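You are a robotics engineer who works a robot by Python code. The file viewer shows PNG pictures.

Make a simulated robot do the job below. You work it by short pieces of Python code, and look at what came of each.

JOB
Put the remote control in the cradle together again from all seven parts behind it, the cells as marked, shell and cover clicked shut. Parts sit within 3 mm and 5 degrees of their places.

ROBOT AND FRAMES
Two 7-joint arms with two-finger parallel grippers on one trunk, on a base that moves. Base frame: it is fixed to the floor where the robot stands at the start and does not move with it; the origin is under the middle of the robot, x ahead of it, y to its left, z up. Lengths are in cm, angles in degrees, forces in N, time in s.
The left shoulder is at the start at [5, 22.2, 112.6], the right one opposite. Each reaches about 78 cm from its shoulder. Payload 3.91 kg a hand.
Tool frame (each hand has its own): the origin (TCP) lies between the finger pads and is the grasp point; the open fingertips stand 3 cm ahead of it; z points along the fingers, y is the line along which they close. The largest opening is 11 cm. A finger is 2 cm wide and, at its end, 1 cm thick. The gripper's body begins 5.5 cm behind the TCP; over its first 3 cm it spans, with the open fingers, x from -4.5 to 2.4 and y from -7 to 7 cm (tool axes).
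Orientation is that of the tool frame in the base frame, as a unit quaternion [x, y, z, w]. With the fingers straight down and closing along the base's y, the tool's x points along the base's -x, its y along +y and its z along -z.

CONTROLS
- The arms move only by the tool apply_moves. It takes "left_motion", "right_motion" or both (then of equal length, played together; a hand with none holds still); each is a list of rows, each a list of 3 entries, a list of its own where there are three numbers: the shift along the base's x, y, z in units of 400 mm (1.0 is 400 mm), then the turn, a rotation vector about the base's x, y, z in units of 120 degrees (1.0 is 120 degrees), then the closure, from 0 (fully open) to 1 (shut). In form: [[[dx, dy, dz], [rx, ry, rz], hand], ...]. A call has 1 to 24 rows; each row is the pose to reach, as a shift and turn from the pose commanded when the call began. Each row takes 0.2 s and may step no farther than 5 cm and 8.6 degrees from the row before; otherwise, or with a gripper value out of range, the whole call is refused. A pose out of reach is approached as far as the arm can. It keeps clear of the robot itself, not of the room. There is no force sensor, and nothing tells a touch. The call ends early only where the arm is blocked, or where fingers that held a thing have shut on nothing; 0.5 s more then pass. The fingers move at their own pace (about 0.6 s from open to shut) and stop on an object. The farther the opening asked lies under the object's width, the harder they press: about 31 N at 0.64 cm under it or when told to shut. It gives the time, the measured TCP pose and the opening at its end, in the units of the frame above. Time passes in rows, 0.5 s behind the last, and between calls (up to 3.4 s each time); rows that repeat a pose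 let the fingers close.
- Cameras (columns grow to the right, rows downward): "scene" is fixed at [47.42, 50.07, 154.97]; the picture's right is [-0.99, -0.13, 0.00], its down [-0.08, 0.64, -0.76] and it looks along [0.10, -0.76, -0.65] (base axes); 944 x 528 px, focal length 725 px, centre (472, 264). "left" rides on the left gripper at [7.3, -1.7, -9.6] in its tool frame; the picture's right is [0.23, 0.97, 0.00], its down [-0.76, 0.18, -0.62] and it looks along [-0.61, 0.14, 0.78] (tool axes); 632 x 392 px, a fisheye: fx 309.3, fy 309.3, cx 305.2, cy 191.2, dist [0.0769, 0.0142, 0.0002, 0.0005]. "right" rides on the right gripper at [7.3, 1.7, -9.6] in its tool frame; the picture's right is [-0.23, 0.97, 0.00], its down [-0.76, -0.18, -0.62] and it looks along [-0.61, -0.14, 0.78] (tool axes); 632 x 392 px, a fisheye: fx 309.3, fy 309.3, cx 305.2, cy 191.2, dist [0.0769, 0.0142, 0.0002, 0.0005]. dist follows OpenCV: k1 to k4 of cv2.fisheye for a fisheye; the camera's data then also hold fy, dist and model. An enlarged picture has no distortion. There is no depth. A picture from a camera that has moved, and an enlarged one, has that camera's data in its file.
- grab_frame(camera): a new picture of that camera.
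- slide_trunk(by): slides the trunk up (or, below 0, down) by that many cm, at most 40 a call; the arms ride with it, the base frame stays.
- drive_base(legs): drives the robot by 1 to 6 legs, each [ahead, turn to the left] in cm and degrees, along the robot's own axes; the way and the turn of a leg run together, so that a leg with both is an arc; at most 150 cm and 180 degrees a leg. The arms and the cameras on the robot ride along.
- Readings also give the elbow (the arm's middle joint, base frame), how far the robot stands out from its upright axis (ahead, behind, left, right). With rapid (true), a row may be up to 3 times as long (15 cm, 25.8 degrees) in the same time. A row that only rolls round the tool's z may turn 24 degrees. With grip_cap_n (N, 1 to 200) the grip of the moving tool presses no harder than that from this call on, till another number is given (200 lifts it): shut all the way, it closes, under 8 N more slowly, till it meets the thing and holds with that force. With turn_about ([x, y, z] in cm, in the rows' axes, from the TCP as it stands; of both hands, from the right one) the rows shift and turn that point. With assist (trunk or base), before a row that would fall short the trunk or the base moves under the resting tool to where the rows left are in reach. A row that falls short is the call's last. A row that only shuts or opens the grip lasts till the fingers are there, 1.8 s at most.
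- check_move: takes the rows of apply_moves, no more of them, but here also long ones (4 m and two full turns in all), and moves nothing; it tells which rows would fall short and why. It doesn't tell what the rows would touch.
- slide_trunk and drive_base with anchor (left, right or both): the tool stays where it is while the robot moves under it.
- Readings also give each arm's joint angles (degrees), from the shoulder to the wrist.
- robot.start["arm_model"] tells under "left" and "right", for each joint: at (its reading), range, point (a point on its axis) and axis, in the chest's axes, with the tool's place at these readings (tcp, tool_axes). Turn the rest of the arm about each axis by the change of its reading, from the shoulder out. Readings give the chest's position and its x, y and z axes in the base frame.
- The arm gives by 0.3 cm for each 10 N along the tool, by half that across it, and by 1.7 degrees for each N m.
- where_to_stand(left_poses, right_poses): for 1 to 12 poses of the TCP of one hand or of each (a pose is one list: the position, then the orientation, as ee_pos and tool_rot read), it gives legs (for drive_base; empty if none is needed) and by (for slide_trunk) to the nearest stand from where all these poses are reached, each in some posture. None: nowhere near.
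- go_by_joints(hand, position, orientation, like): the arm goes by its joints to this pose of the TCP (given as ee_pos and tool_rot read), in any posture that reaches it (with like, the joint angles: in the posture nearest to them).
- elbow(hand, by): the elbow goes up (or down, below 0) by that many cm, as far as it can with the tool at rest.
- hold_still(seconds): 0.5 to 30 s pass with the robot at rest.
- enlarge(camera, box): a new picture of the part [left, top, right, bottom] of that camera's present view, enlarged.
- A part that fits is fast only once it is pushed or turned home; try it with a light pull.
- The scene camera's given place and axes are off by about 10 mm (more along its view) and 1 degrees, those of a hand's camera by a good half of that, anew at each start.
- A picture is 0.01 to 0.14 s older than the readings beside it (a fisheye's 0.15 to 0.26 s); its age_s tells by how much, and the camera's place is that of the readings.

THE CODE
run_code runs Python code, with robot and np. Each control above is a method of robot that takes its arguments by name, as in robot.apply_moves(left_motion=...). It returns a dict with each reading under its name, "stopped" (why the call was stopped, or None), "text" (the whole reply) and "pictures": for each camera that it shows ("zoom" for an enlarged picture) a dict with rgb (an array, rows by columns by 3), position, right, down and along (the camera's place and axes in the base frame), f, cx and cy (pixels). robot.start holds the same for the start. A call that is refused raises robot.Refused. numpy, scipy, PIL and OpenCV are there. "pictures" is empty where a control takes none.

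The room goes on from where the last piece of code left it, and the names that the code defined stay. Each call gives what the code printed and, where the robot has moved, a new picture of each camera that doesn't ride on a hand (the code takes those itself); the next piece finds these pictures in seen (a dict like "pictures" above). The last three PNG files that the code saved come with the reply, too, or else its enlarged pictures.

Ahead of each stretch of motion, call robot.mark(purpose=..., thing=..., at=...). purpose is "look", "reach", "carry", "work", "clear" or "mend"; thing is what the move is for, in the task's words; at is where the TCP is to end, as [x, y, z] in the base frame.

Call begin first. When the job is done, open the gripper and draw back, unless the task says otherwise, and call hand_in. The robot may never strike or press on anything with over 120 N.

Request:
begin()

```text
The code runs in /workdir/runs/start0.
clock: 0.0
left_ee_pos: [27.39, 6.25, 112.98]
left_tool_rot: [0.0, 1.0, -0.001, 0.001]
left_opening: 11.0
left_joint angles: [110.4, 25.4, -68.4, 117.9, -58.3, 106.3, -79.3]
left_elbow: [30.76, 33.42, 122.9]
right_ee_pos: [34.56, -20.84, 106.17]
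right_tool_rot: [0.0, 1.0, 0.0, 0.0]
right_opening: 10.99
right_joint angles: [103.5, 56.2, -78.8, 121.4, -71.4, 104.8, -111.6]
right_elbow: [22.64, -46.07, 117.12]
trunk travel left (down, up): [-36.8, 11.5]
robot x, y, heading: [0.03, -0.31, 0.1]
stands out: [39.0, 29.3, 39.8, 52.2]
chest position: [0.02, 0.1, 112.49]
chest axes: [[1.0, 0.0, 0.0], [0.0, 1.0, 0.0], [0.0, 0.0, 1.0]]
at 0 s; pictures: scene
```

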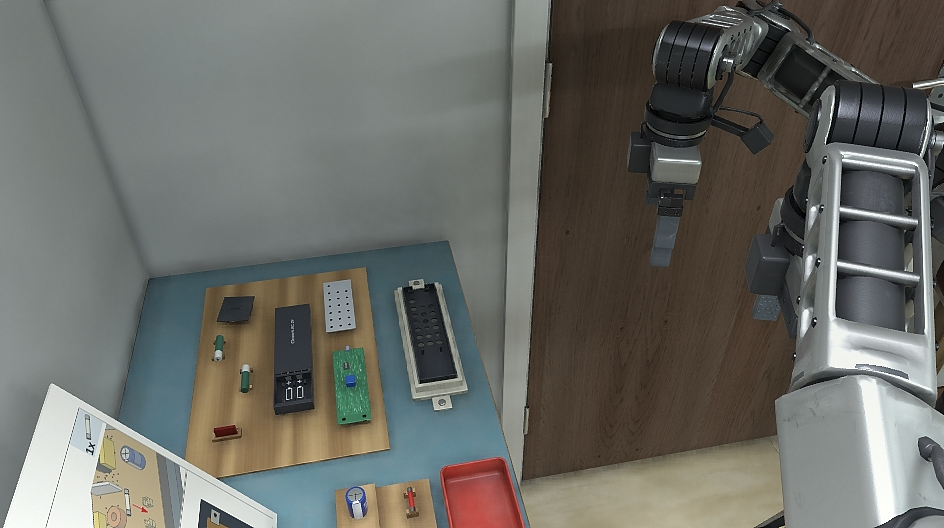

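```python
from PIL import Image
import json
print({k:v for k,v in robot.start.items() if k not in('pictures',)})
p=robot.start['pictures']['scene']
print({k:v for k,v in p.items() if k!='rgb'})
def save(im,name):
    Image.fromarray(np.asarray(im).astype(np.uint8)).save(name)
Z={}
for n,b in dict(a=[170,240,500,490],b=[380,265,490,420],c=[0,370,300,528]).items():
    r=robot.enlarge(camera='scene',box=b)
    Z[n]=r['pictures']['zoom']
    print({k:v for k,v in Z[n].items() if k!='rgb'},Z[n]['rgb'].shape)
    save(Z[n]['rgb'],n+'.png')
```

```text
{'stopped': None, 'text': 'clock: 0.0\nleft_ee_pos: [27.39, 6.25, 112.98]\nleft_tool_rot: [0.0, 1.0, -0.001, 0.001]\nleft_opening: 11.0\nleft_joint angles: [110.4, 25.4, -68.4, 117.9, -58.3, 106.3, -79.3]\nleft_elbow: [30.76, 33.42, 122.9]\nright_ee_pos: [34.56, -20.84, 106.17]\nright_tool_rot: [0.0, 1.0, 0.0, 0.0]\nright_opening: 10.99\nright_joint angles: [103.5, 56.2, -78.8, 121.4, -71.4, 104.8, -111.6]\nright_elbow: [22.64, -46.07, 117.12]\ntrunk travel left (down, up): [-36.8, 11.5]\nrobot x, y, heading: [0.03, -0.31, 0.1]\nstands out: [39.0, 29.3, 39.8, 52.2]\nchest position: [0.02, 0.1, 112.49]\nchest axes: [[1.0, 0.0, 0.0], [0.0, 1.0, 0.0], [0.0, 0.0, 1.0]]', 'clock': 0.0, 'left_ee_pos': [27.39, 6.25, 112.98], 'left_tool_rot': [0.0, 1.0, -0.001, 0.001], 'left_opening': 11.0, 'left_joint angles': [110.4, 25.4, -68.4, 117.9, -58.3, 106.3, -79.3], 'left_elbow': [30.76, 33.42, 122.9], 'right_ee_pos': [34.56, -20.84, 106.17], 'right_tool_rot': [0.0, 1.0, 0.0, 0.0], 'right_opening': 10.99, 'right_joint angles': [103.5, 56.2, -78.8, 121.4, -71.4, 104.8, -111.6], 'right_elbow': [22.64, -46.07, 117.12], 'trunk travel left (down, up)': [-36.8, 11.5], 'robot x, y, heading': [0.03, -0.31, 0.1], 'stands out': [39.0, 29.3, 39.8, 52.2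], 'chest position': [0.02, 0.1, 112.49], 'chest axes': [[1.0, 0.0, 0.0], [0.0, 1.0, 0.0], [0.0, 0.0, 1.0]], 'arm_model': {'left': {'at': [110.45, 25.45, -68.41, 117.88, -58.28, 106.25, -79.28], 'range': [[-66.0, 170.0], [-23.0, 147.0], [-147.0, 147.0], [2.0, 144.0], [-164.0, 164.0], [-115.0, 115.0], [-172.0, 172.0]], 'point': [[5.0, 15.78, 0.0], [5.0, 22.22, 0.0], [12.55, 26.06, 2.82], [30.67, 33.33, 10.36], [30.75, 24.62, 13.95], [27.26, 6.15, 19.45], [27.27, 6.14, 13.95]], 'axis': [[0.0, -1.0, 0.0], [-0.3493, 0.0, 0.937], [-0.8461, -0.4297, -0.3154], [0.473, -0.3323, -0.816], [0.1783, 0.9431, -0.2807], [0.9826, -0.1855, 0.0008], [-0.0007, 0.001, 1.0]], 'slides': [False, False, False, False, False, False, False], 'tcp': [27.27, 6.13, 0.45], 'tool_axes': [[-1.0, -0.0005, -0.0007], [-0.0005, 1.0, -0.001], [0.0007, -0.001, -1.0]]}, 'right': {'at': [103.49, 56.24, -78.83, 121.42, -71.41, 104.82, -111.62], 'range': [[-66.0, 170.0], [-23.0, 147.0], [-147.0, 147.0], [2.0, 144.0], [-164.0, 164.0], [-115.0, 115.0], [-172.0, 172.0]], 'point': [[5.0, -15.78, 0.0], [5.0, -22.22, 0.0], [9.82, -29.65, 1.16], [22.58, -45.87, 4.62], [27.57, -38.44, 7.59], [34.55, -20.84, 12.59], [34.55, -20.85, 7.09]], 'axis': [[0.0, -1.0, 0.0], [0.2333, 0.0, -0.9724], [0.5404, -0.8314, 0.1297], [-0.3855, -0.1076, 0.9164], [0.3566, 0.8986, 0.2555], [-0.9295, 0.3688, 0.0002], [-0.0003, -0.0001, -1.0]], 'slides': [False, False, False, False, False, False, False], 'tcp': [34.55, -20.85, -6.41], 'tool_axes': [[-1.0, 0.0004, 0.0003], [0.0004, 1.0, -0.0001], [-0.0003, -0.0001, -1.0]]}}}
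{'position': array([ 47.42,  50.07, 154.97]), 'right': array([-0.9917, -0.1288,  0.    ]), 'down': array([-0.0832,  0.6403, -0.7636]), 'along': array([ 0.0983, -0.7572, -0.6457]), 'f': 725.3, 'cx': 472.0, 'cy': 264.0, 'age_s': 0.06}
{'position': array([ 47.42,  50.07, 154.97]), 'right': array([-0.9917, -0.1288,  0.    ]), 'down': array([-0.0832,  0.6403, -0.7636]), 'along': array([ 0.0983, -0.7572, -0.6457]), 'f': 1531.9, 'cx': 761.3, 'cy': 50.7, 'age_s': 0.06} (528, 944, 3)
{'position': array([ 47.42,  50.07, 154.97]), 'right': array([-0.9917, -0.1288,  0.    ]), 'down': array([-0.0832,  0.6403, -0.7636]), 'along': array([ 0.0983, -0.7572, -0.6457]), 'f': 2470.8, 'cx': 598.0, 'cy': -3.4, 'age_s': 0.06} (528, 944, 3)
{'position': array([ 47.42,  50.07, 154.97]), 'right': array([-0.9917, -0.1288,  0.    ]), 'down': array([-0.0832,  0.6403, -0.7636]), 'along': array([ 0.0983, -0.7572, -0.6457]), 'f': 2282.4, 'cx': 1485.2, 'cy': -302.7, 'age_s': 0.06} (528, 944, 3)
at 0 s; pictures: a.png, b.png, c.png
```

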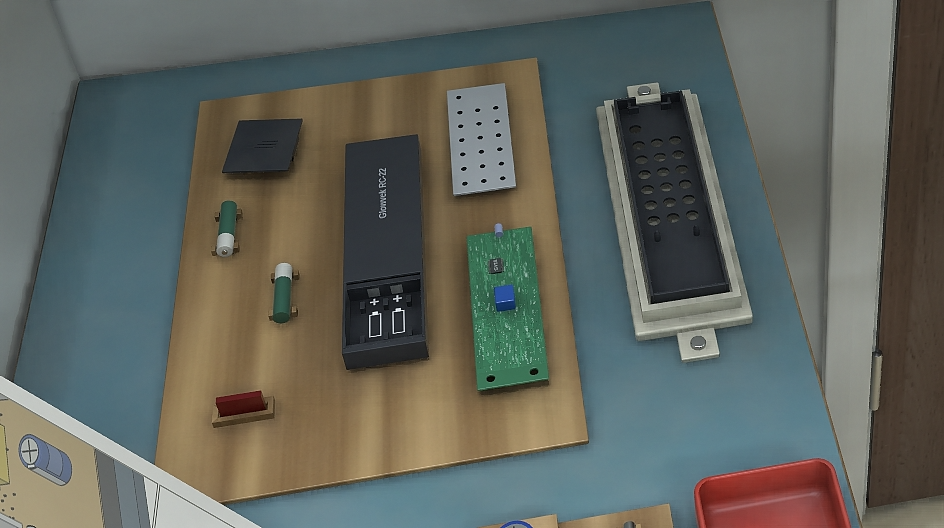

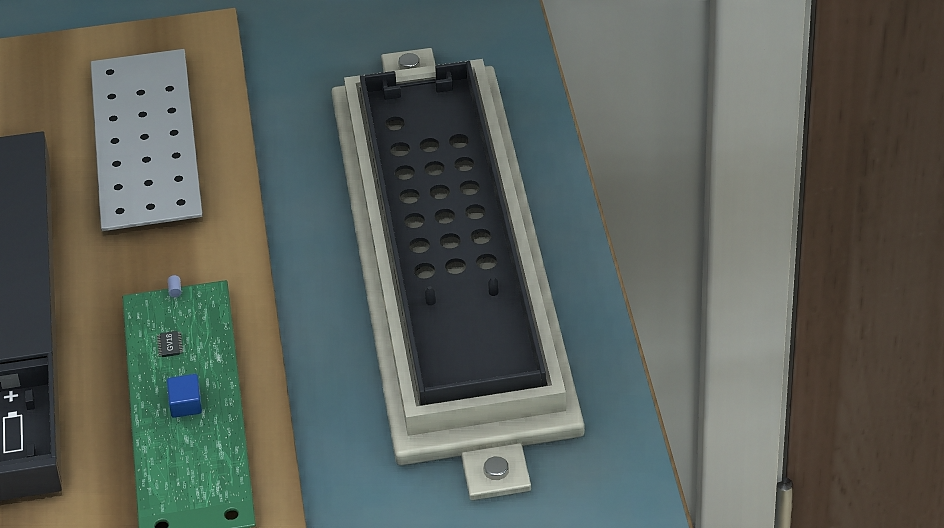

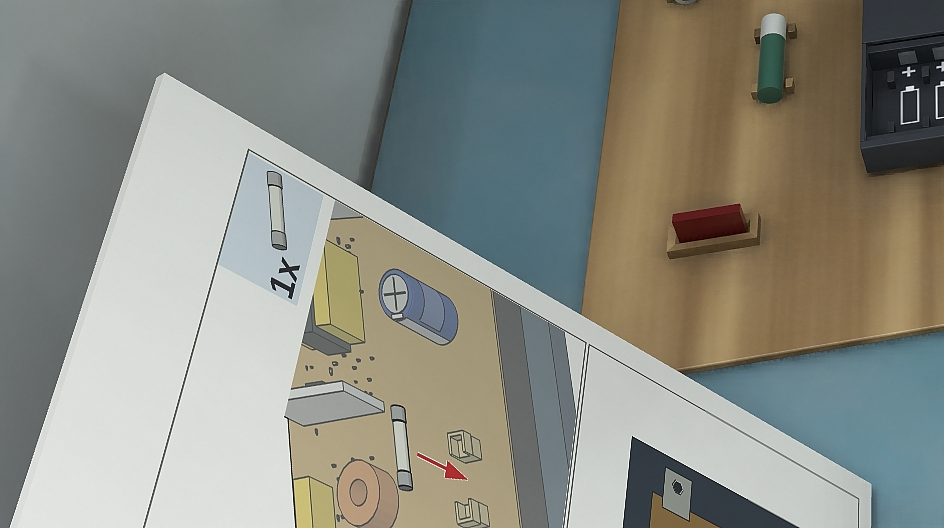

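```python
def zoom(cam,cx,cy,w,name=None):
    asp=528/944 if cam=='scene' else 392/632
    b=[int(cx-w/2),int(cy-w*asp/2),int(cx+w/2),int(cy+w*asp/2)]
    r=robot.enlarge(camera=cam,box=b)
    z=r['pictures']['zoom']
    if name:
        Z[name]=z; save(z['rgb'],name+'.png')
    return z
zoom('scene',422,305,120,'cr_top');zoom('scene',435,375,120,'cr_bot');zoom('scene',295,385,120,'shell_b')
```

```text
at 0 s; pictures: cr_top.png, cr_bot.png, shell_b.png
```

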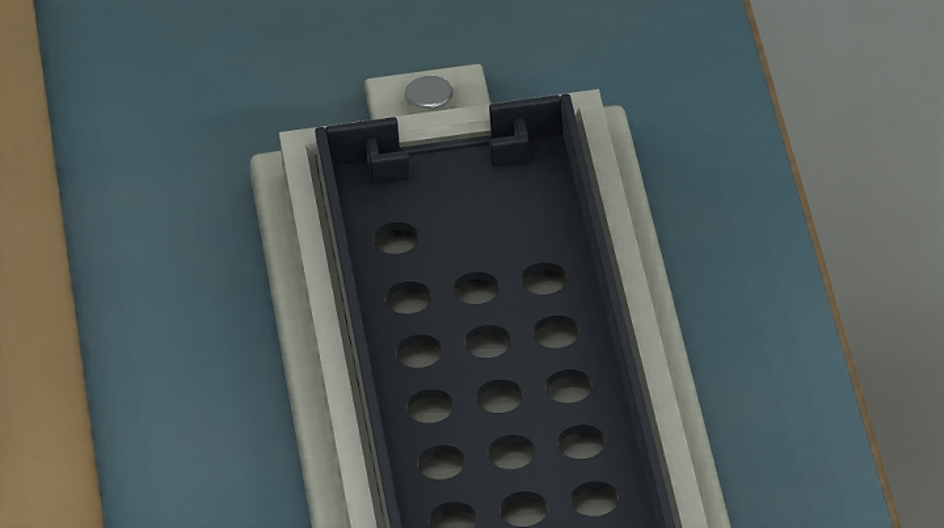

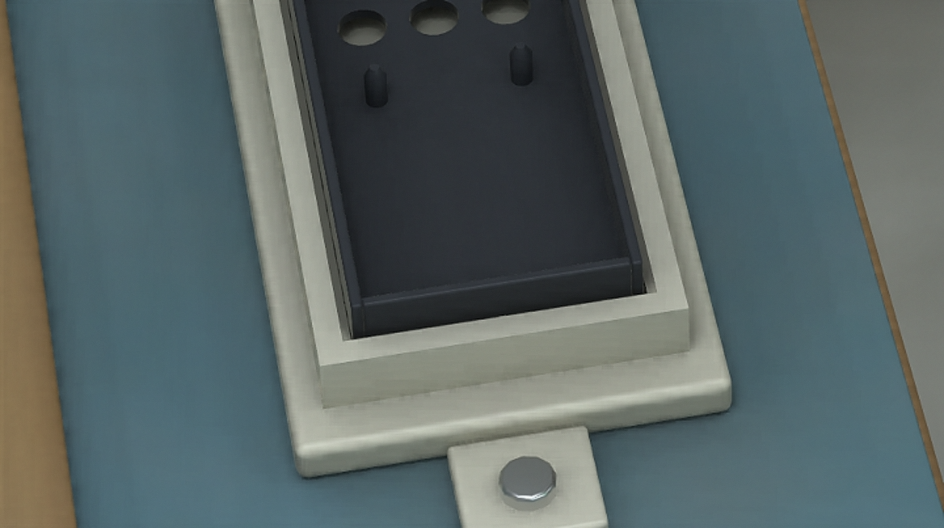

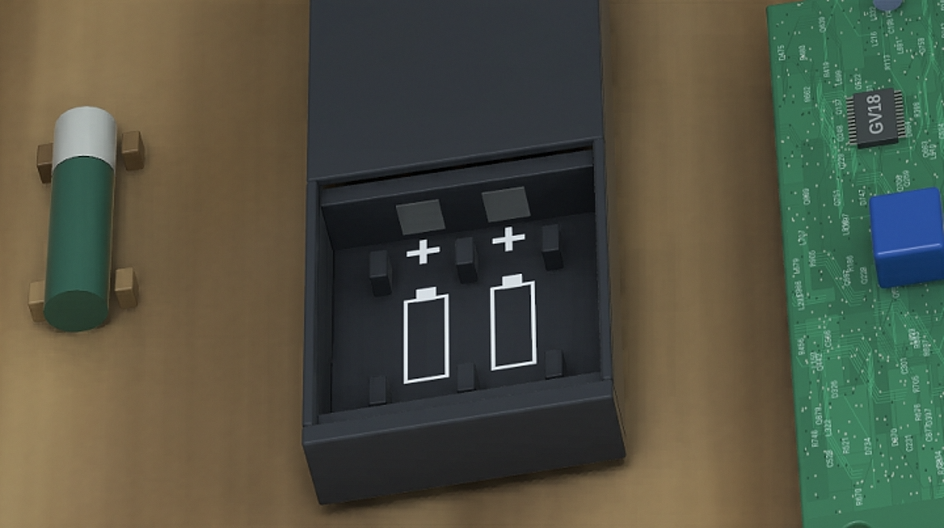

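```python
zoom('scene',245,325,150,'cover');zoom('scene',320,312,140,'mat');zoom('scene',350,385,160,'pcb')
```

```text
at 0 s; pictures: cover.png, mat.png, pcb.png
```

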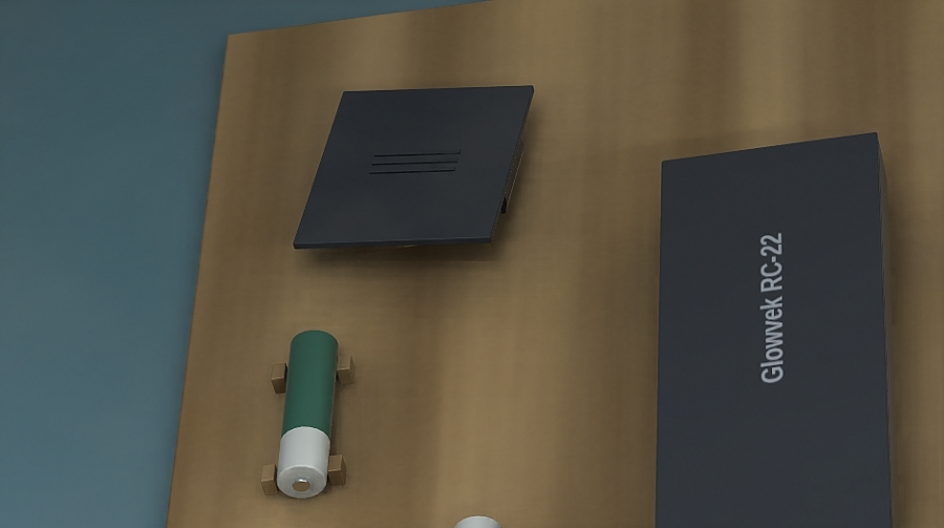

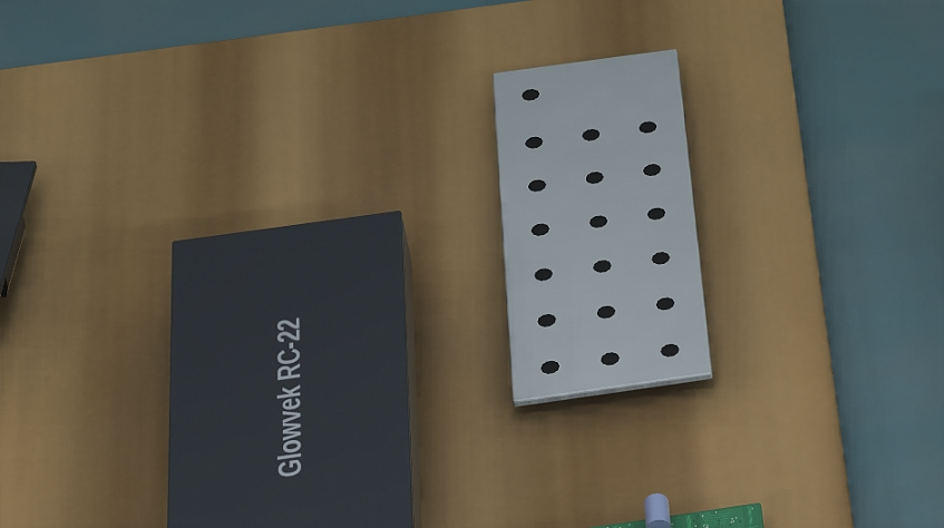

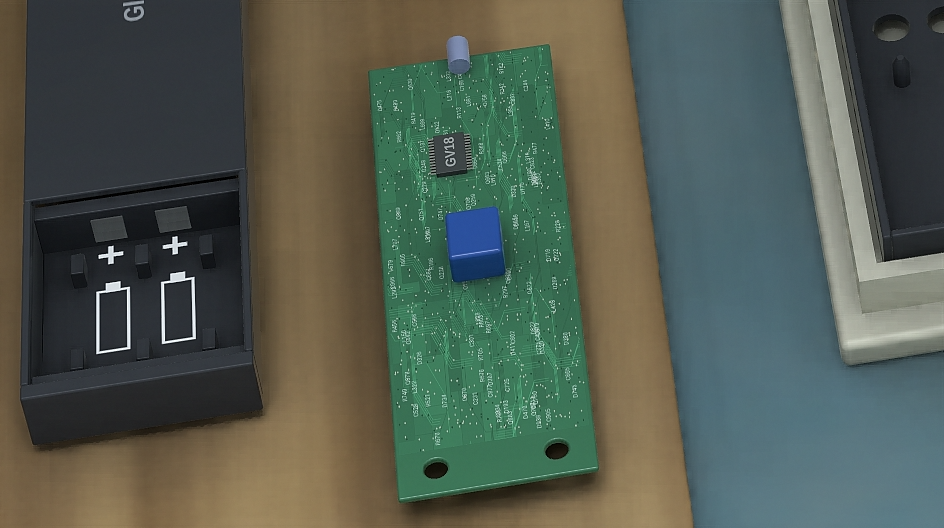

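```python
zoom('scene',235,405,150,'win')
for c in('left','right'):
    r=robot.grab_frame(camera=c); p=r['pictures'][c]; save(p['rgb'],c+'.png'); print({k:v for k,v in p.items() if k!='rgb'})
```

```text
{'position': array([ 20.11,   4.46, 122.61]), 'right': array([-2.288e-01,  9.734e-01, -9.000e-04]), 'down': array([0.7614, 0.1796, 0.6228]), 'along': array([ 0.6066,  0.1419, -0.7823]), 'f': 309.3, 'cx': 305.2, 'cy': 191.2, 'fy': 309.3, 'dist': array([0.0769, 0.0142, 0.0002, 0.0005]), 'model': 'fisheye', 'age_s': 0.195}
{'position': array([ 27.3 , -19.14, 115.66]), 'right': array([ 0.2275,  0.9738, -0.0022]), 'down': array([ 0.7637, -0.177 ,  0.6208]), 'along': array([ 0.6042, -0.1428, -0.784 ]), 'f': 309.3, 'cx': 305.2, 'cy': 191.2, 'fy': 309.3, 'dist': array([0.0769, 0.0142, 0.0002, 0.0005]), 'model': 'fisheye', 'age_s': 0.239}
at 0 s; pictures: win.png, left.png, right.png
```

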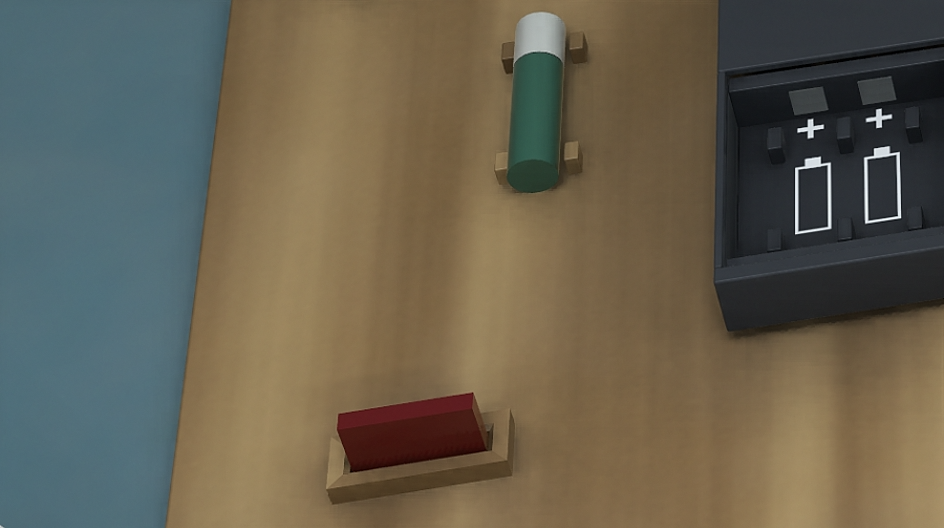

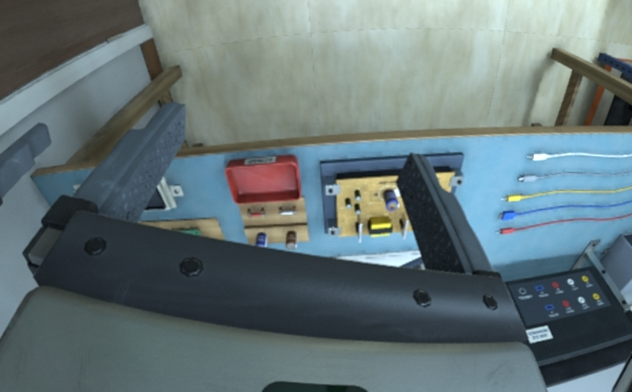

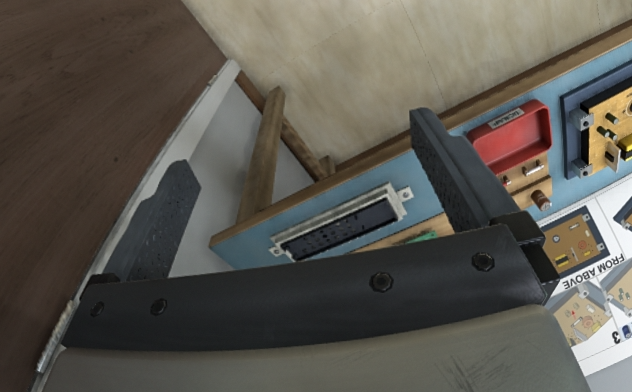

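```python
z=zoom('right',345,225,170,'r1'); print({k:v for k,v in z.items() if k!='rgb'},z['rgb'].shape)
z=zoom('right',510,160,170,'r2')
z=zoom('left',235,205,200,'l1')
```

```text
{'position': array([ 27.3 , -19.14, 115.66]), 'right': array([ 0.2275,  0.9738, -0.0022]), 'down': array([ 0.7637, -0.177 ,  0.6208]), 'along': array([ 0.6042, -0.1428, -0.784 ]), 'f': 1090.7, 'cx': 163.1, 'cy': 190.1, 'age_s': 0.239} (632, 632, 3)
at 0 s; pictures: r1.png, r2.png, l1.png
```

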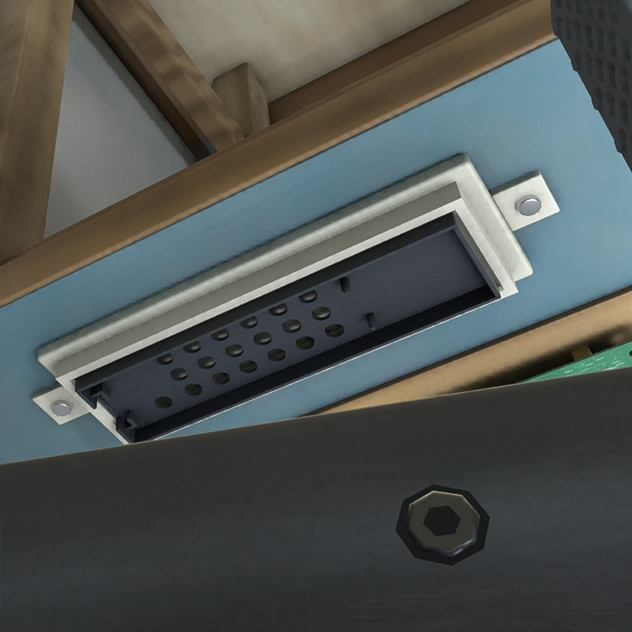

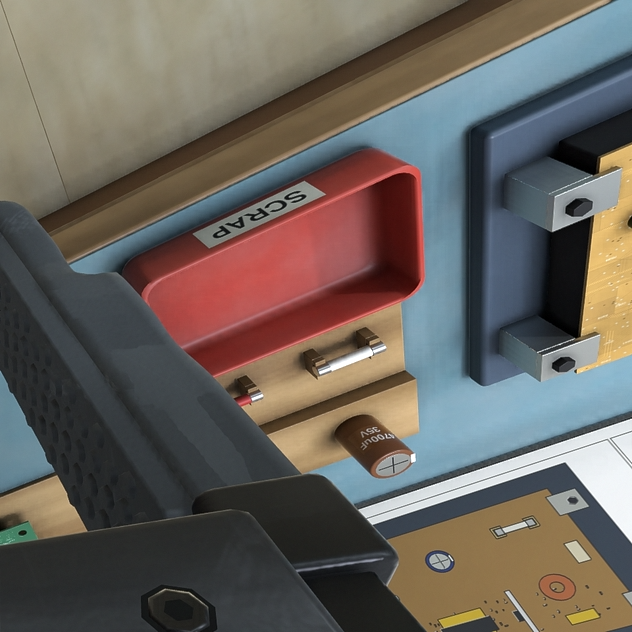

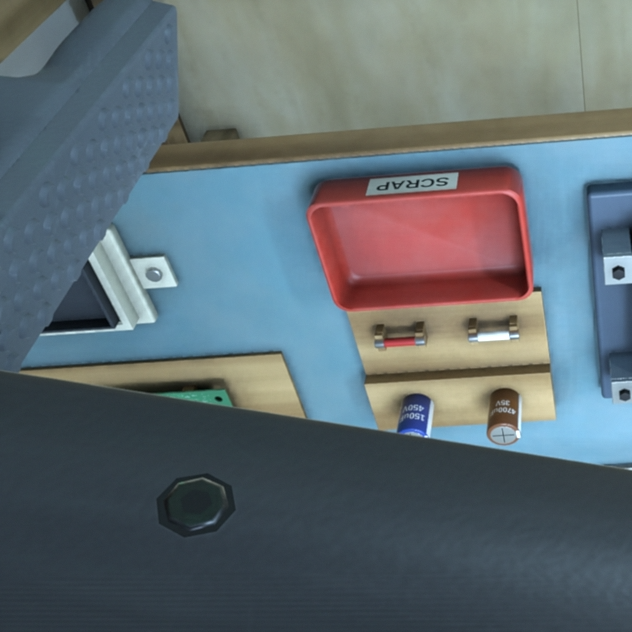

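```python
import cv2
from scipy.spatial.transform import Rotation as Rot
from scipy.optimize import least_squares
np.set_printoptions(precision=3,suppress=True,linewidth=160)
def ray(c,u,v):
    if c.get('model')=='fisheye':
        K=np.array([[c['f'],0,c['cx']],[0,c['fy'],c['cy']],[0,0,1]])
        x,y=cv2.fisheye.undistortPoints(np.array([[[u,v]]],float),K,np.array(c['dist'],float))[0,0]
    else:
        x,y=(u-c['cx'])/c['f'],(v-c['cy'])/c['f']
    d=np.array(c['right'])*x+np.array(c['down'])*y+np.array(c['along'])
    return np.array(c['position'],float),d/np.linalg.norm(d)
def proj(c,P):
    P=np.atleast_2d(P)-np.array(c['position'])
    x,y,z=P@np.array(c['right']),P@np.array(c['down']),P@np.array(c['along'])
    if c.get('model')=='fisheye':
        r=np.hypot(x,y);th=np.arctan2(r,z);k=c['dist']
        td=th*(1+k[0]*th**2+k[1]*th**4+k[2]*th**6+k[3]*th**8)
        return np.c_[c['cx']+c['f']*td*x/r,c['cy']+c['fy']*td*y/r]
    return np.c_[c['cx']+c['f']*x/z,c['cy']+c['f']*y/z]
def onz(c,u,v,z):
    o,d=ray(c,u,v); return o+d*(z-o[2])/d[2]
def tri(obs):
    A=np.zeros((3,3));b=np.zeros(3);R=[]
    for c,u,v in obs:
        if isinstance(c,str): c=Z[c]
        o,d=ray(c,u,v);M=np.eye(3)-np.outer(d,d);A+=M;b+=M@o;R.append((o,M))
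    P=np.linalg.solve(A,b)
    return P,np.array([np.linalg.norm(M@(P-o)) for o,M in R])
print(tri([('cr_top',428,91),('r1',61,409)]))
print(tri([('cr_bot',527,478),('r1',530,207)]))
print(tri([('cr_bot',527,478),('l1',154,275)]))
print(tri([('r1',530,207),('l1',154,275)]))
print(tri([('cr_top',395,238),('r1',163,403)]))
print(tri([('cr_bot',362,27),('r1',334,331)]))
print(tri([('cr_bot',375,67),('r1',372,327)]))
```

```text
(array([ 67.266, -33.597,  79.377]), array([0.448, 0.448]))
(array([ 59.458, -10.497,  79.309]), array([0.278, 0.278]))
(array([ 59.469, -10.96 ,  78.894]), array([0.328, 0.328]))
(array([ 58.818, -10.83 ,  80.169]), array([0.144, 0.144]))
(array([ 66.866, -28.267,  80.346]), array([0.448, 0.448]))
(array([ 63.927, -19.592,  80.294]), array([0.378, 0.378]))
(array([ 63.33 , -17.919,  81.042]), array([0.33, 0.33]))
at 0 s; pictures: none, as the robot has not moved
```

```python
def rect(c,z,x0,x1,y0,y1,s,name=None,grid=5,ang=0,org=(0,0)):
    # picture: up=+x, left=+y (in a frame rotated by ang about org)
    H=int((x1-x0)*s);W=int((y1-y0)*s)
    X,Y=np.meshgrid(x1-(np.arange(H)+.5)/s,y1-(np.arange(W)+.5)/s,indexing='ij')
    a=np.radians(ang)
    P=np.c_[org[0]+np.cos(a)*X.ravel()-np.sin(a)*Y.ravel(),org[1]+np.sin(a)*X.ravel()+np.cos(a)*Y.ravel(),np.full(X.size,z)]
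    uv=proj(c,P).reshape(H,W,2).astype(np.float32)
    im=cv2.remap(np.ascontiguousarray(c['rgb']),uv[...,0],uv[...,1],cv2.INTER_CUBIC)
    if grid:
        ov=im.copy()
        for x in np.arange(np.ceil(x0/grid)*grid,x1,grid):
            r=int((x1-x)*s);cv2.line(ov,(0,r),(W,r),(255,255,0),1);cv2.putText(ov,'%g'%x,(2,r-2),0,.4,(255,255,0),1);cv2.putText(im,'%g'%x,(2,r-2),0,.4,(255,255,0),1)
        for y in np.arange(np.ceil(y0/grid)*grid,y1,grid):
            q=int((y1-y)*s);cv2.line(ov,(q,0),(q,H),(255,255,0),1);cv2.putText(ov,'%g'%y,(q+2,12),0,.4,(255,255,0),1);cv2.putText(im,'%g'%y,(q+2,12),0,.4,(255,255,0),1)
        im=cv2.addWeighted(im,.7,ov,.3,0)
    if name: save(im,name+'.png')
    return im
S0=robot.start['pictures']['scene']
rect(S0,78.6,35,110,-55,25,10,'top')
rect(Z['a'],80,52,100,-40,8,18,'top2')
for n,(u,v) in dict(tabl1=(448,241),tabl2=(148,279),tabl3=(527,520),floor_door=(524,479),fd2=(778,437),card=(52,384)).items():
    print(n,onz(S0,u,v,78.6),onz(S0,u,v,0))
```

```text
tabl1 [ 63.856 -44.948  78.6  ] [  80.772 -142.741    0.   ]
tabl2 [109.715 -29.178  78.6  ] [ 173.83 -110.74    0.  ]
tabl3 [46.897  4.929 78.6  ] [ 46.359 -41.53    0.   ]
floor_door [47.642 -0.428 78.6  ] [ 47.871 -52.401   0.   ]
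fd2 [ 16.06  -10.707  78.6  ] [-16.216 -73.259   0.   ]
card [112.589  -6.975  78.6  ] [179.66  -65.686   0.   ]
at 0 s; pictures: top.png, top2.png
```

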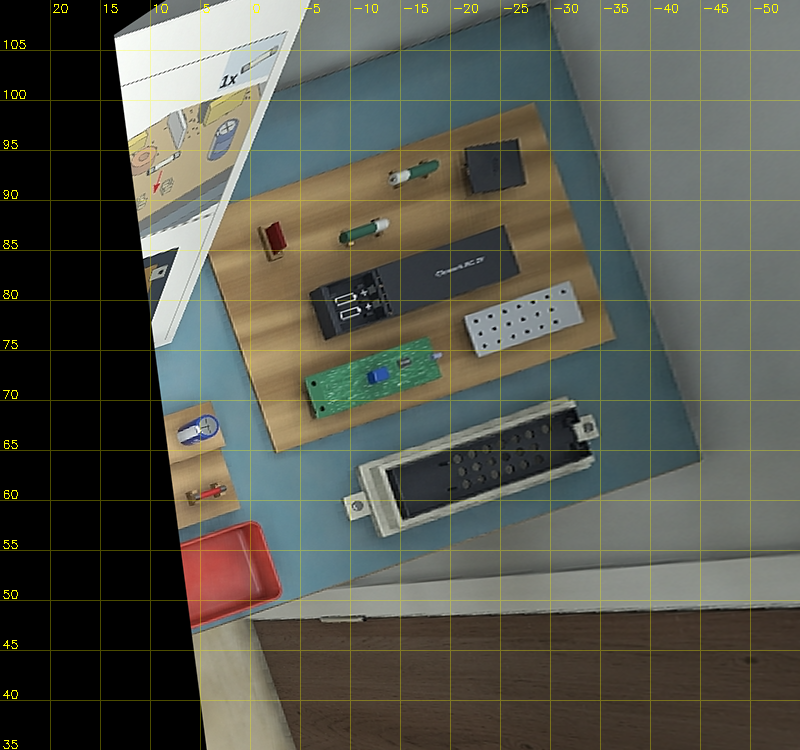

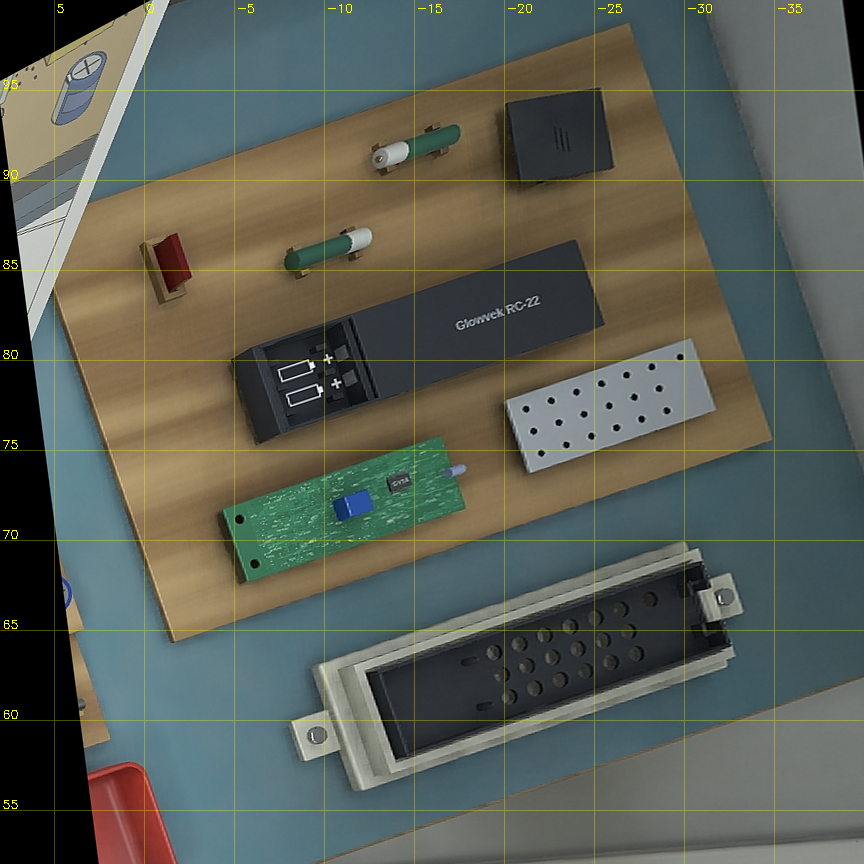

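```python
zoom('scene',690,190,330,'grip');zoom('scene',236,310,70,'cover2')
def gam(im,g=0.5,k=1.0): return (np.clip((np.asarray(im)/255.)*k,0,1)**g*255).astype(np.uint8)
save(gam(Z['cover2']['rgb'],.6,1.5),'cover2.png')
zoom('scene',294,390,90,'shell2');save(gam(Z['shell2']['rgb'],.7,2.2),'shell2.png')
TH=19.0
def W(u,v,z): 
    a=np.radians(TH);return np.array([np.cos(a)*u-np.sin(a)*v,np.sin(a)*u+np.cos(a)*v,z])
def UV(P):
    a=np.radians(TH);P=np.asarray(P);return np.stack([np.cos(a)*P[...,0]+np.sin(a)*P[...,1],-np.sin(a)*P[...,0]+np.cos(a)*P[...,1],P[...,2]],-1)
R0=Rot.from_quat([0,1,0,0])
def Ry(yaw): return Rot.from_euler('z',yaw,degrees=True)*R0
print(Ry(TH-90).as_matrix())
def pose(u,v,z,yaw): return list(W(u,v,z))+list(Ry(TH+yaw).as_quat())
ps=[pose(80,-52,83,-90),pose(81.7,-44,82.5,90),pose(80.4,-29.3,83,-90),pose(52.8,-51,84,-90),pose(52.8,-35,85,-90),pose(52.8,-42,95,-90),pose(81.7,-44,92,90)]
for h in('right','left'):
    try: print(h,robot.where_to_stand(**{h+'_poses':ps})['text'])
    except Exception as e: print(e)
```

```text
[[-0.326  0.946  0.   ]
 [ 0.946  0.326  0.   ]
 [ 0.     0.    -1.   ]]
right legs: [[0.0, -21.8], [40.39, 0.0], [0.0, 51.8]]
by: -30.0
left legs: [[0.0, -36.9], [37.5, 0.0], [0.0, 6.9]]
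by: -20.0
at 0 s; pictures: scene, grip.png, cover2.png, shell2.png
```

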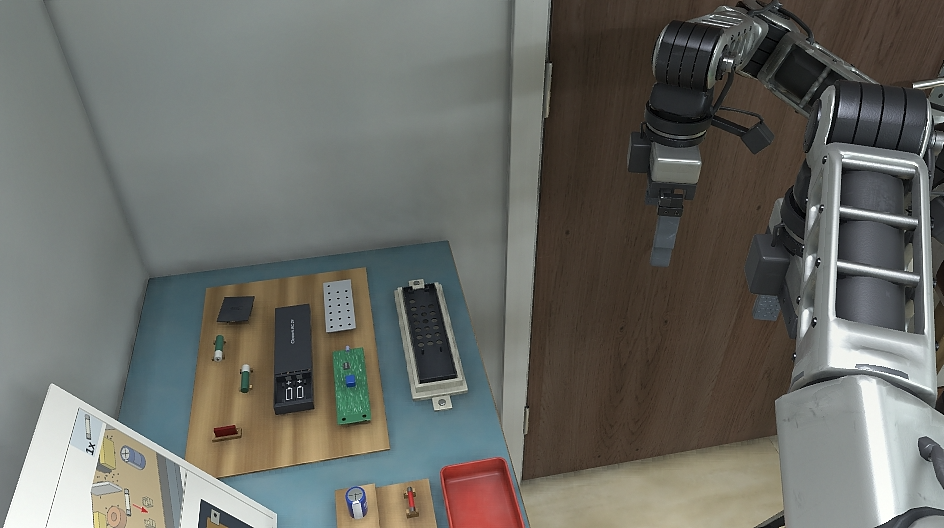

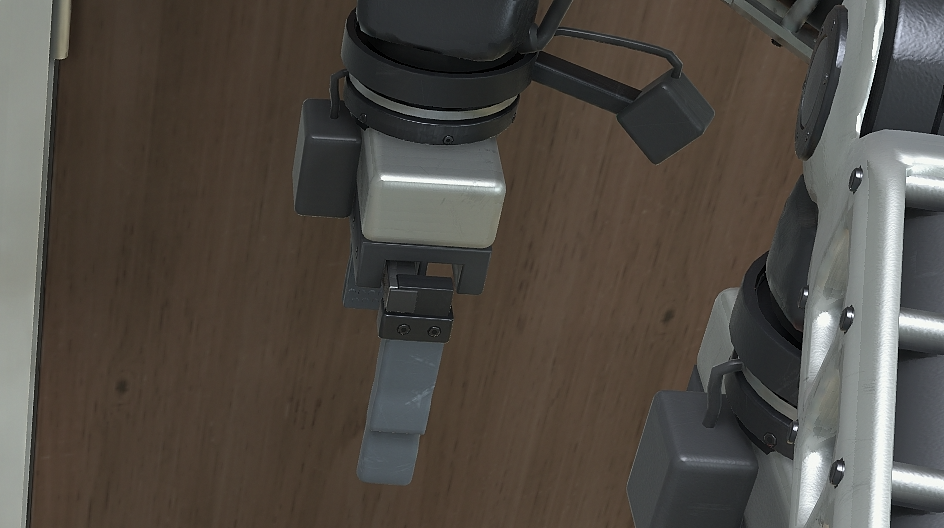

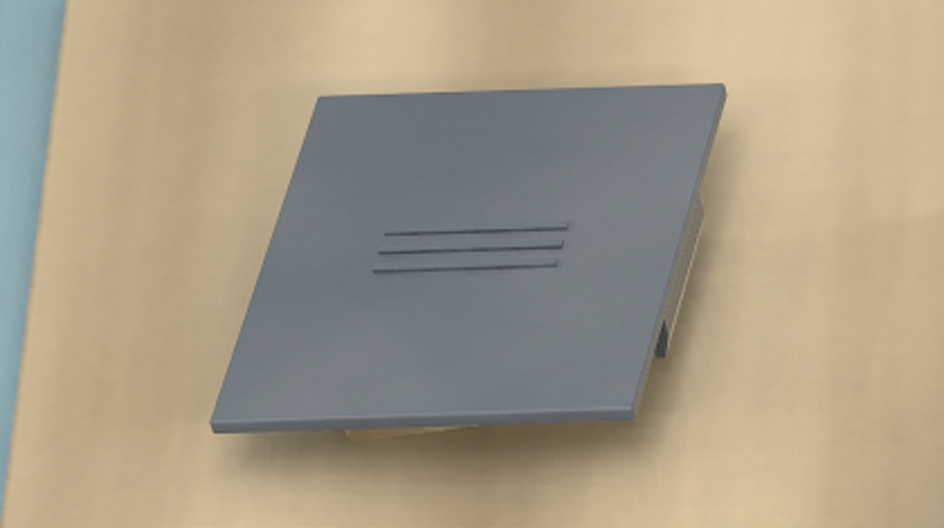

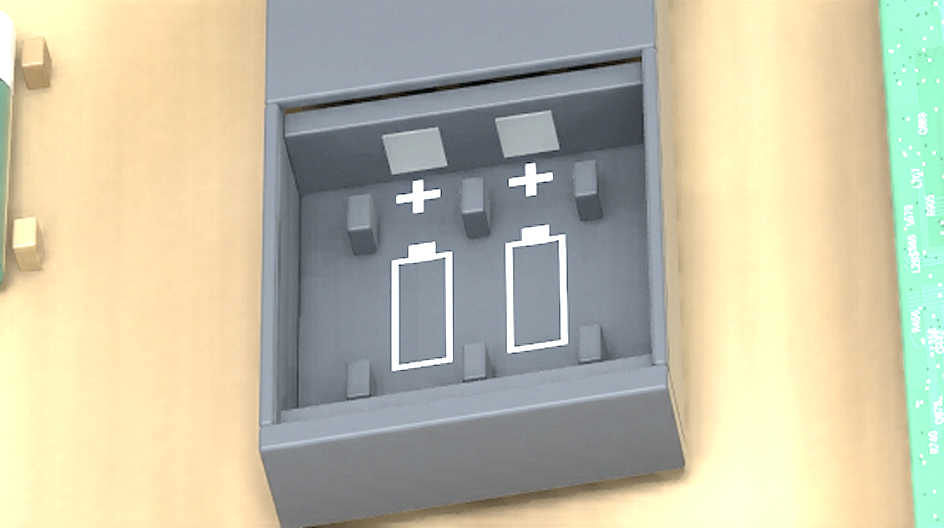

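```python
AM=robot.start['arm_model']
def fk(q,h='right'):
    m=AM[h];R=np.eye(3);t=np.zeros(3);pts=[]
    for i in range(7):
        p=np.array(m['point'][i]);a=np.array(m['axis'][i]);a=a/np.linalg.norm(a)
        pts.append(R@p+t)
        Ri=Rot.from_rotvec(a*np.radians(q[i]-m['at'][i])).as_matrix()
        t=R@(p-Ri@p)+t;R=R@Ri
    return R@np.array(m['tcp'])+t,R@np.array(m['tool_axes']).T,np.array(pts)
def ikstep(q,P,Rm,h='right',it=6):
    q=np.array(q,float);rg=np.array(AM[h]['range'])
    for _ in range(it):
        p,R,_p=fk(q,h)
        e=np.r_[P-p,20*Rot.from_matrix(Rm@R.T).as_rotvec()]
        if np.linalg.norm(e)<.02:break
        J=np.zeros((6,7))
        for i in range(7):
            d=q.copy();d[i]+=.1;p2,R2,_=fk(d,h)
            J[:,i]=np.r_[p2-p,20*Rot.from_matrix(R2@R.T).as_rotvec()]/.1
        q=np.clip(q+J.T@np.linalg.solve(J@J.T+1e-4*np.eye(6),e),rg[:,0]+2,rg[:,1]-2)
    return q,np.linalg.norm(e)
def simulate(u0,v0,dh,zc,seq,h='right'):
    Rb=Rot.from_euler('z',dh,degrees=True).as_matrix();o=np.array([u0,v0,zc])
    q=np.array(AM[h]['at']);p,R,pts=fk(q,h);cur=np.r_[Rb@p+o,dh]
    print('stand',u0,v0,dh,zc,'start',cur,'elbow',Rb@pts[3]+o)
    for s in seq:
        s=np.array(s,float);n=int(max(np.linalg.norm(s[:3]-cur[:3])/4,abs(s[3]-cur[3])/10))+1
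        for k in range(1,n+1):
            c=cur+(s-cur)*k/n
            q,e=ikstep(q,Rb.T@(c[:3]-o),Rb.T@Ry(c[3]).as_matrix(),h)
        cur=s;print(s,np.round(q),round(e,2),np.round(Rb@fk(q,h)[2][3]+o))
seq=[(65,-50,83,-90),(53,-44,85,-90),(80.4,-29.3,83,-90),(53,-51,85,-90),(64,-33,84,-90),(53,-35,86,-90),(81.7,-44,90,-270),(81.7,-44,82,-270),(53,-35,86,-90),(80,-52,83,-100),(53,-35,86,-90)]
for st in[(26,-6,0,112.5),(24,-8,12,112.5),(21,-9,25,112.5)]:
    simulate(*st,seq)
print(UV(onz(S0,448,241,78.6)),UV(onz(S0,148,279,78.6)),UV(onz(S0,527,520,78.6)),UV(onz(S0,524,479,0)),UV(onz(S0,778,437,0)))
```

```text
stand 26 -6 0 112.5 start [ 60.55 -26.85 106.09   0.  ] elbow [ 48.58 -51.87 117.12]
[ 65. -50.  83. -90.] [ 79.  79. -97.  97. -95.  73. -71.] 0.0 [ 38. -57. 111.]
[ 53. -44.  85. -90.] [  78.   97.  -98.  130. -102.   74.  -55.] 0.0 [ 29. -58. 113.]
[ 80.4 -29.3  83.  -90. ] [ 80.  35. -94.  69. -94.  78. -55.] 0.0 [ 56. -44. 108.]
[ 53. -51.  85. -90.] [ 78. 103. -98. 120. -98.  72. -72.] 0.0 [ 26. -58. 113.]
[ 64. -33.  84. -90.] [  79.   64.  -96.  115. -101.   78.  -37.] 0.0 [ 45. -54. 110.]
[ 53. -35.  86. -90.] [  79.   84.  -98.  139. -105.   79.  -33.] 0.0 [ 36. -58. 111.]
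[  81.7  -44.    90.  -270. ] [ 86.  46. -89.  58. -91.  87. 102.] 0.0 [ 53. -48. 111.]
[  81.7  -44.    82.  -270. ] [ 77.  43. -90.  52. -92.  77. 100.] 0.0 [ 54. -47. 107.]
[ 53. -35.  86. -90.] [  79.   84.  -98.  139. -105.   79.  -33.] 0.0 [ 36. -58. 111.]
[  80.  -52.   83. -100.] [ 79.  48. -94.  46. -87.  77. -82.] 0.02 [ 52. -49. 108.]
[ 53. -35.  86. -90.] [  80.   84.  -99.  139. -105.   78.  -33.] 0.0 [ 36. -58. 111.]
stand 24 -8 12 112.5 start [ 62.13  -21.211 106.09   12.   ] elbow [ 55.623 -48.173 117.12 ]
[ 65. -50.  83. -90.] [  80.   95. -101.  103.  -94.   70.  -69.] 0.0 [ 39. -58. 112.]
[ 53. -44.  85. -90.] [  78.  113. -102.  135. -104.   70.  -54.] 0.0 [ 30. -58. 114.]
[ 80.4 -29.3  83.  -90. ] [ 82.  50. -97.  78. -92.  76. -50.] 0.0 [ 58. -46. 109.]
[ 53. -51.  85. -90.] [  79.  119. -102.  125.  -98.   69.  -71.] 0.0 [ 27. -58. 114.]
[ 64. -33.  84. -90.] [  82.   78. -101.  121. -102.   75.  -33.] 0.0 [ 47. -55. 111.]
[ 53. -35.  86. -90.] [  80.   98. -102.  142. -107.   76.  -30.] 1.56 [ 38. -58. 112.]
[  81.7  -44.    90.  -270. ] [ 88.  63. -95.  68. -88.  84. 107.] 0.0 [ 54. -51. 112.]
[  81.7  -44.    82.  -270. ] [ 79.  60. -97.  64. -88.  73. 106.] 0.0 [ 55. -50. 109.]
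[ 53. -35.  86. -90.] [  79.   98. -101.  142. -107.   76.  -30.] 1.57 [ 38. -58. 113.]
[  80.  -52.   83. -100.] [ 80.  66. -98.  59. -85.  74. -76.] 0.01 [ 52. -52. 110.]
[ 53. -35.  86. -90.] [  80.   98. -102.  142. -107.   76.  -30.] 1.56 [ 38. -58. 112.]
stand 21 -9 25 112.5 start [ 61.125 -13.295 106.09   25.   ] elbow [ 60.85 -41.03 117.12]
[ 65. -50.  83. -90.] [  85.  111. -107.  104.  -94.   68.  -72.] 0.0 [ 39. -57. 113.]
[ 53. -44.  85. -90.] [  81.  130. -107.  135. -103.   69.  -59.] 0.0 [ 29. -56. 115.]
[ 80.4 -29.3  83.  -90. ] [  86.   67. -105.   82.  -89.   72.  -50.] 0.0 [ 58. -46. 111.]
[ 53. -51.  85. -90.] [  83.  135. -106.  124.  -98.   69.  -76.] 0.0 [ 26. -56. 114.]
[ 64. -33.  84. -90.] [  88.   95. -109.  124. -102.   73.  -35.] 0.0 [ 47. -54. 112.]
[ 53. -35.  86. -90.] [  85.  117. -109.  142. -108.   75.  -34.] 2.6 [ 36. -57. 113.]
[  81.7  -44.    90.  -270. ] [  96.   80. -104.   71.  -86.   82.  106.] 0.0 [ 54. -50. 113.]
[  81.7  -44.    82.  -270. ] [  86.   76. -109.   67.  -82.   69.  105.] 0.0 [ 55. -49. 111.]
[ 53. -35.  86. -90.] [  82.  117. -106.  142. -108.   74.  -34.] 2.63 [ 36. -57. 114.]
[  80.  -52.   83. -100.] [  84.   82. -106.   61.  -79.   70.  -78.] 0.01 [ 53. -51. 111.]
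[ 53. -35.  86. -90.] [  83.  117. -107.  142. -108.   74.  -34.] 2.62 [ 36. -57. 113.]
[ 45.743 -63.289  78.6  ] [ 94.239 -63.308  78.6  ] [ 45.947 -10.608  78.6  ] [ 28.203 -65.132   0.   ] [-39.183 -63.989   0.   ]
at 0 s; pictures: none, as the robot has not moved
```

```python
robot.mark(purpose='reach',thing='parts of the remote control',at=[round(x,1) for x in W(62.1,-14.7,106.1)])
r=robot.drive_base(legs=[[24.8,31.0]])
print(r['text'])
LOG=[r]
def grab(name,cam='right'):
    r=robot.grab_frame(camera=cam);p=r['pictures'][cam];Z[name]=p;save(cv2.resize(p['rgb'],None,fx=1.6,fy=1.6,interpolation=cv2.INTER_CUBIC) if cam!='scene' else p['rgb'],name+'.png');return r
g=grab('h1');print(g['text']);print(UV(np.array(r['right_ee_pos'])))
```

```text
clock: 2.2
left_ee_pos: [43.75, 26.53, 113.03]
left_tool_rot: [-0.276, 0.961, -0.002, 0.001]
left_opening: 11.0
left_joint angles: [110.4, 25.5, -68.4, 118.0, -58.3, 106.2, -79.3]
left_elbow: [32.13, 51.09, 123.17]
right_ee_pos: [64.29, 7.49, 106.24]
right_tool_rot: [-0.275, 0.961, 0.0, 0.0]
right_opening: 10.99
right_joint angles: [103.4, 56.1, -78.8, 121.3, -71.5, 104.8, -111.6]
right_elbow: [67.12, -20.16, 117.27]
trunk travel left (down, up): [-36.8, 11.5]
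robot x, y, heading: [23.83, 6.99, 31.9]
stands out: [39.1, 29.3, 39.8, 52.1]
chest position: [23.86, 6.82, 112.61]
chest axes: [[0.8486, 0.529, -0.0002], [-0.529, 0.8486, 0.0], [0.0002, 0.0002, 1.0]]
taken
[ 63.226 -13.849 106.24 ]
at 2 s; pictures: scene, h1.png
```

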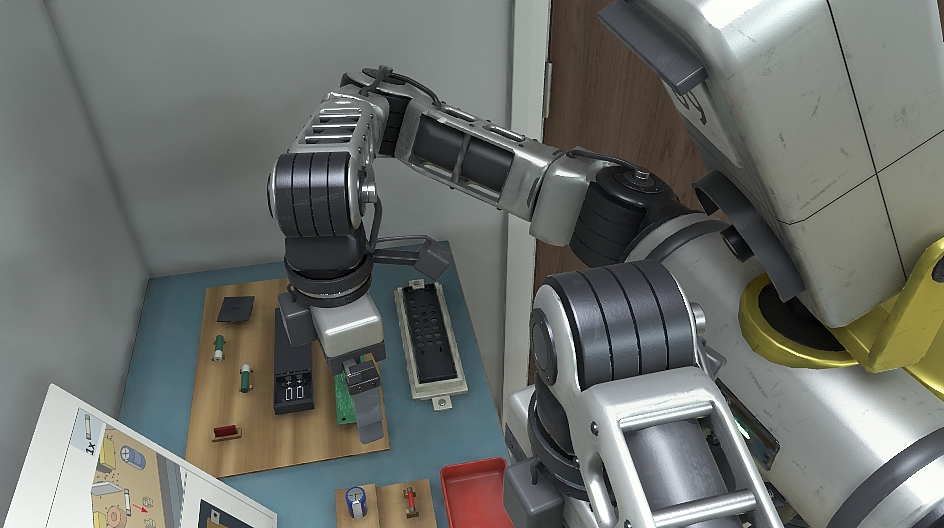

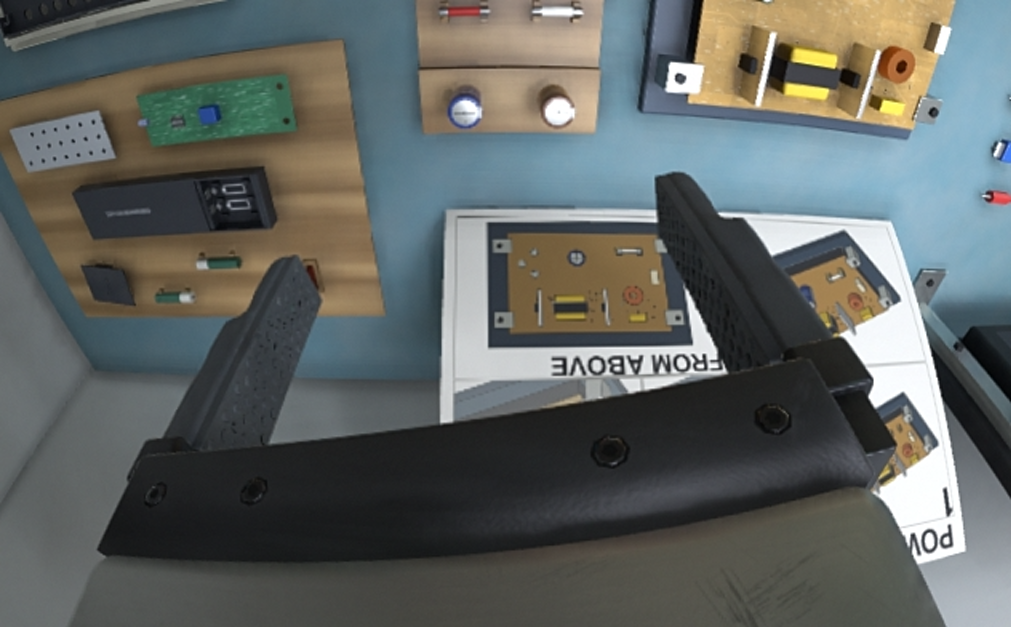

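```python
zoom('right',136,72,115,'h1pcb');zoom('right',42,88,84,'h1mat');zoom('right',110,128,140,'h1shell')
for n in('h1pcb','h1mat','h1shell','h1'): print({k:v for k,v in Z[n].items() if k!='rgb'})
```

```text
{'position': array([ 57.12,   5.06, 115.67]), 'right': array([-0.322,  0.947,  0.   ]), 'down': array([0.74 , 0.252, 0.623]), 'along': array([ 0.59 ,  0.201, -0.782]), 'f': 1181.8, 'cx': 1084.3, 'cy': 856.0, 'age_s': 0.23}
{'position': array([ 57.12,   5.06, 115.67]), 'right': array([-0.322,  0.947,  0.   ]), 'down': array([0.74 , 0.252, 0.623]), 'along': array([ 0.59 ,  0.201, -0.782]), 'f': 1148.2, 'cx': 1592.7, 'cy': 823.4, 'age_s': 0.23}
{'position': array([ 57.12,   5.06, 115.67]), 'right': array([-0.322,  0.947,  0.   ]), 'down': array([0.74 , 0.252, 0.623]), 'along': array([ 0.59 ,  0.201, -0.782]), 'f': 943.1, 'cx': 1030.8, 'cy': 556.4, 'age_s': 0.23}
{'position': array([ 57.12,   5.06, 115.67]), 'right': array([-0.322,  0.947,  0.   ]), 'down': array([0.74 , 0.252, 0.623]), 'along': array([ 0.59 ,  0.201, -0.782]), 'f': 309.3, 'cx': 305.2, 'cy': 191.2, 'fy': 309.3, 'dist': array([0.077, 0.014, 0.   , 0.001]), 'model': 'fisheye', 'age_s': 0.23}
at 2 s; pictures: h1pcb.png, h1mat.png, h1shell.png
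```

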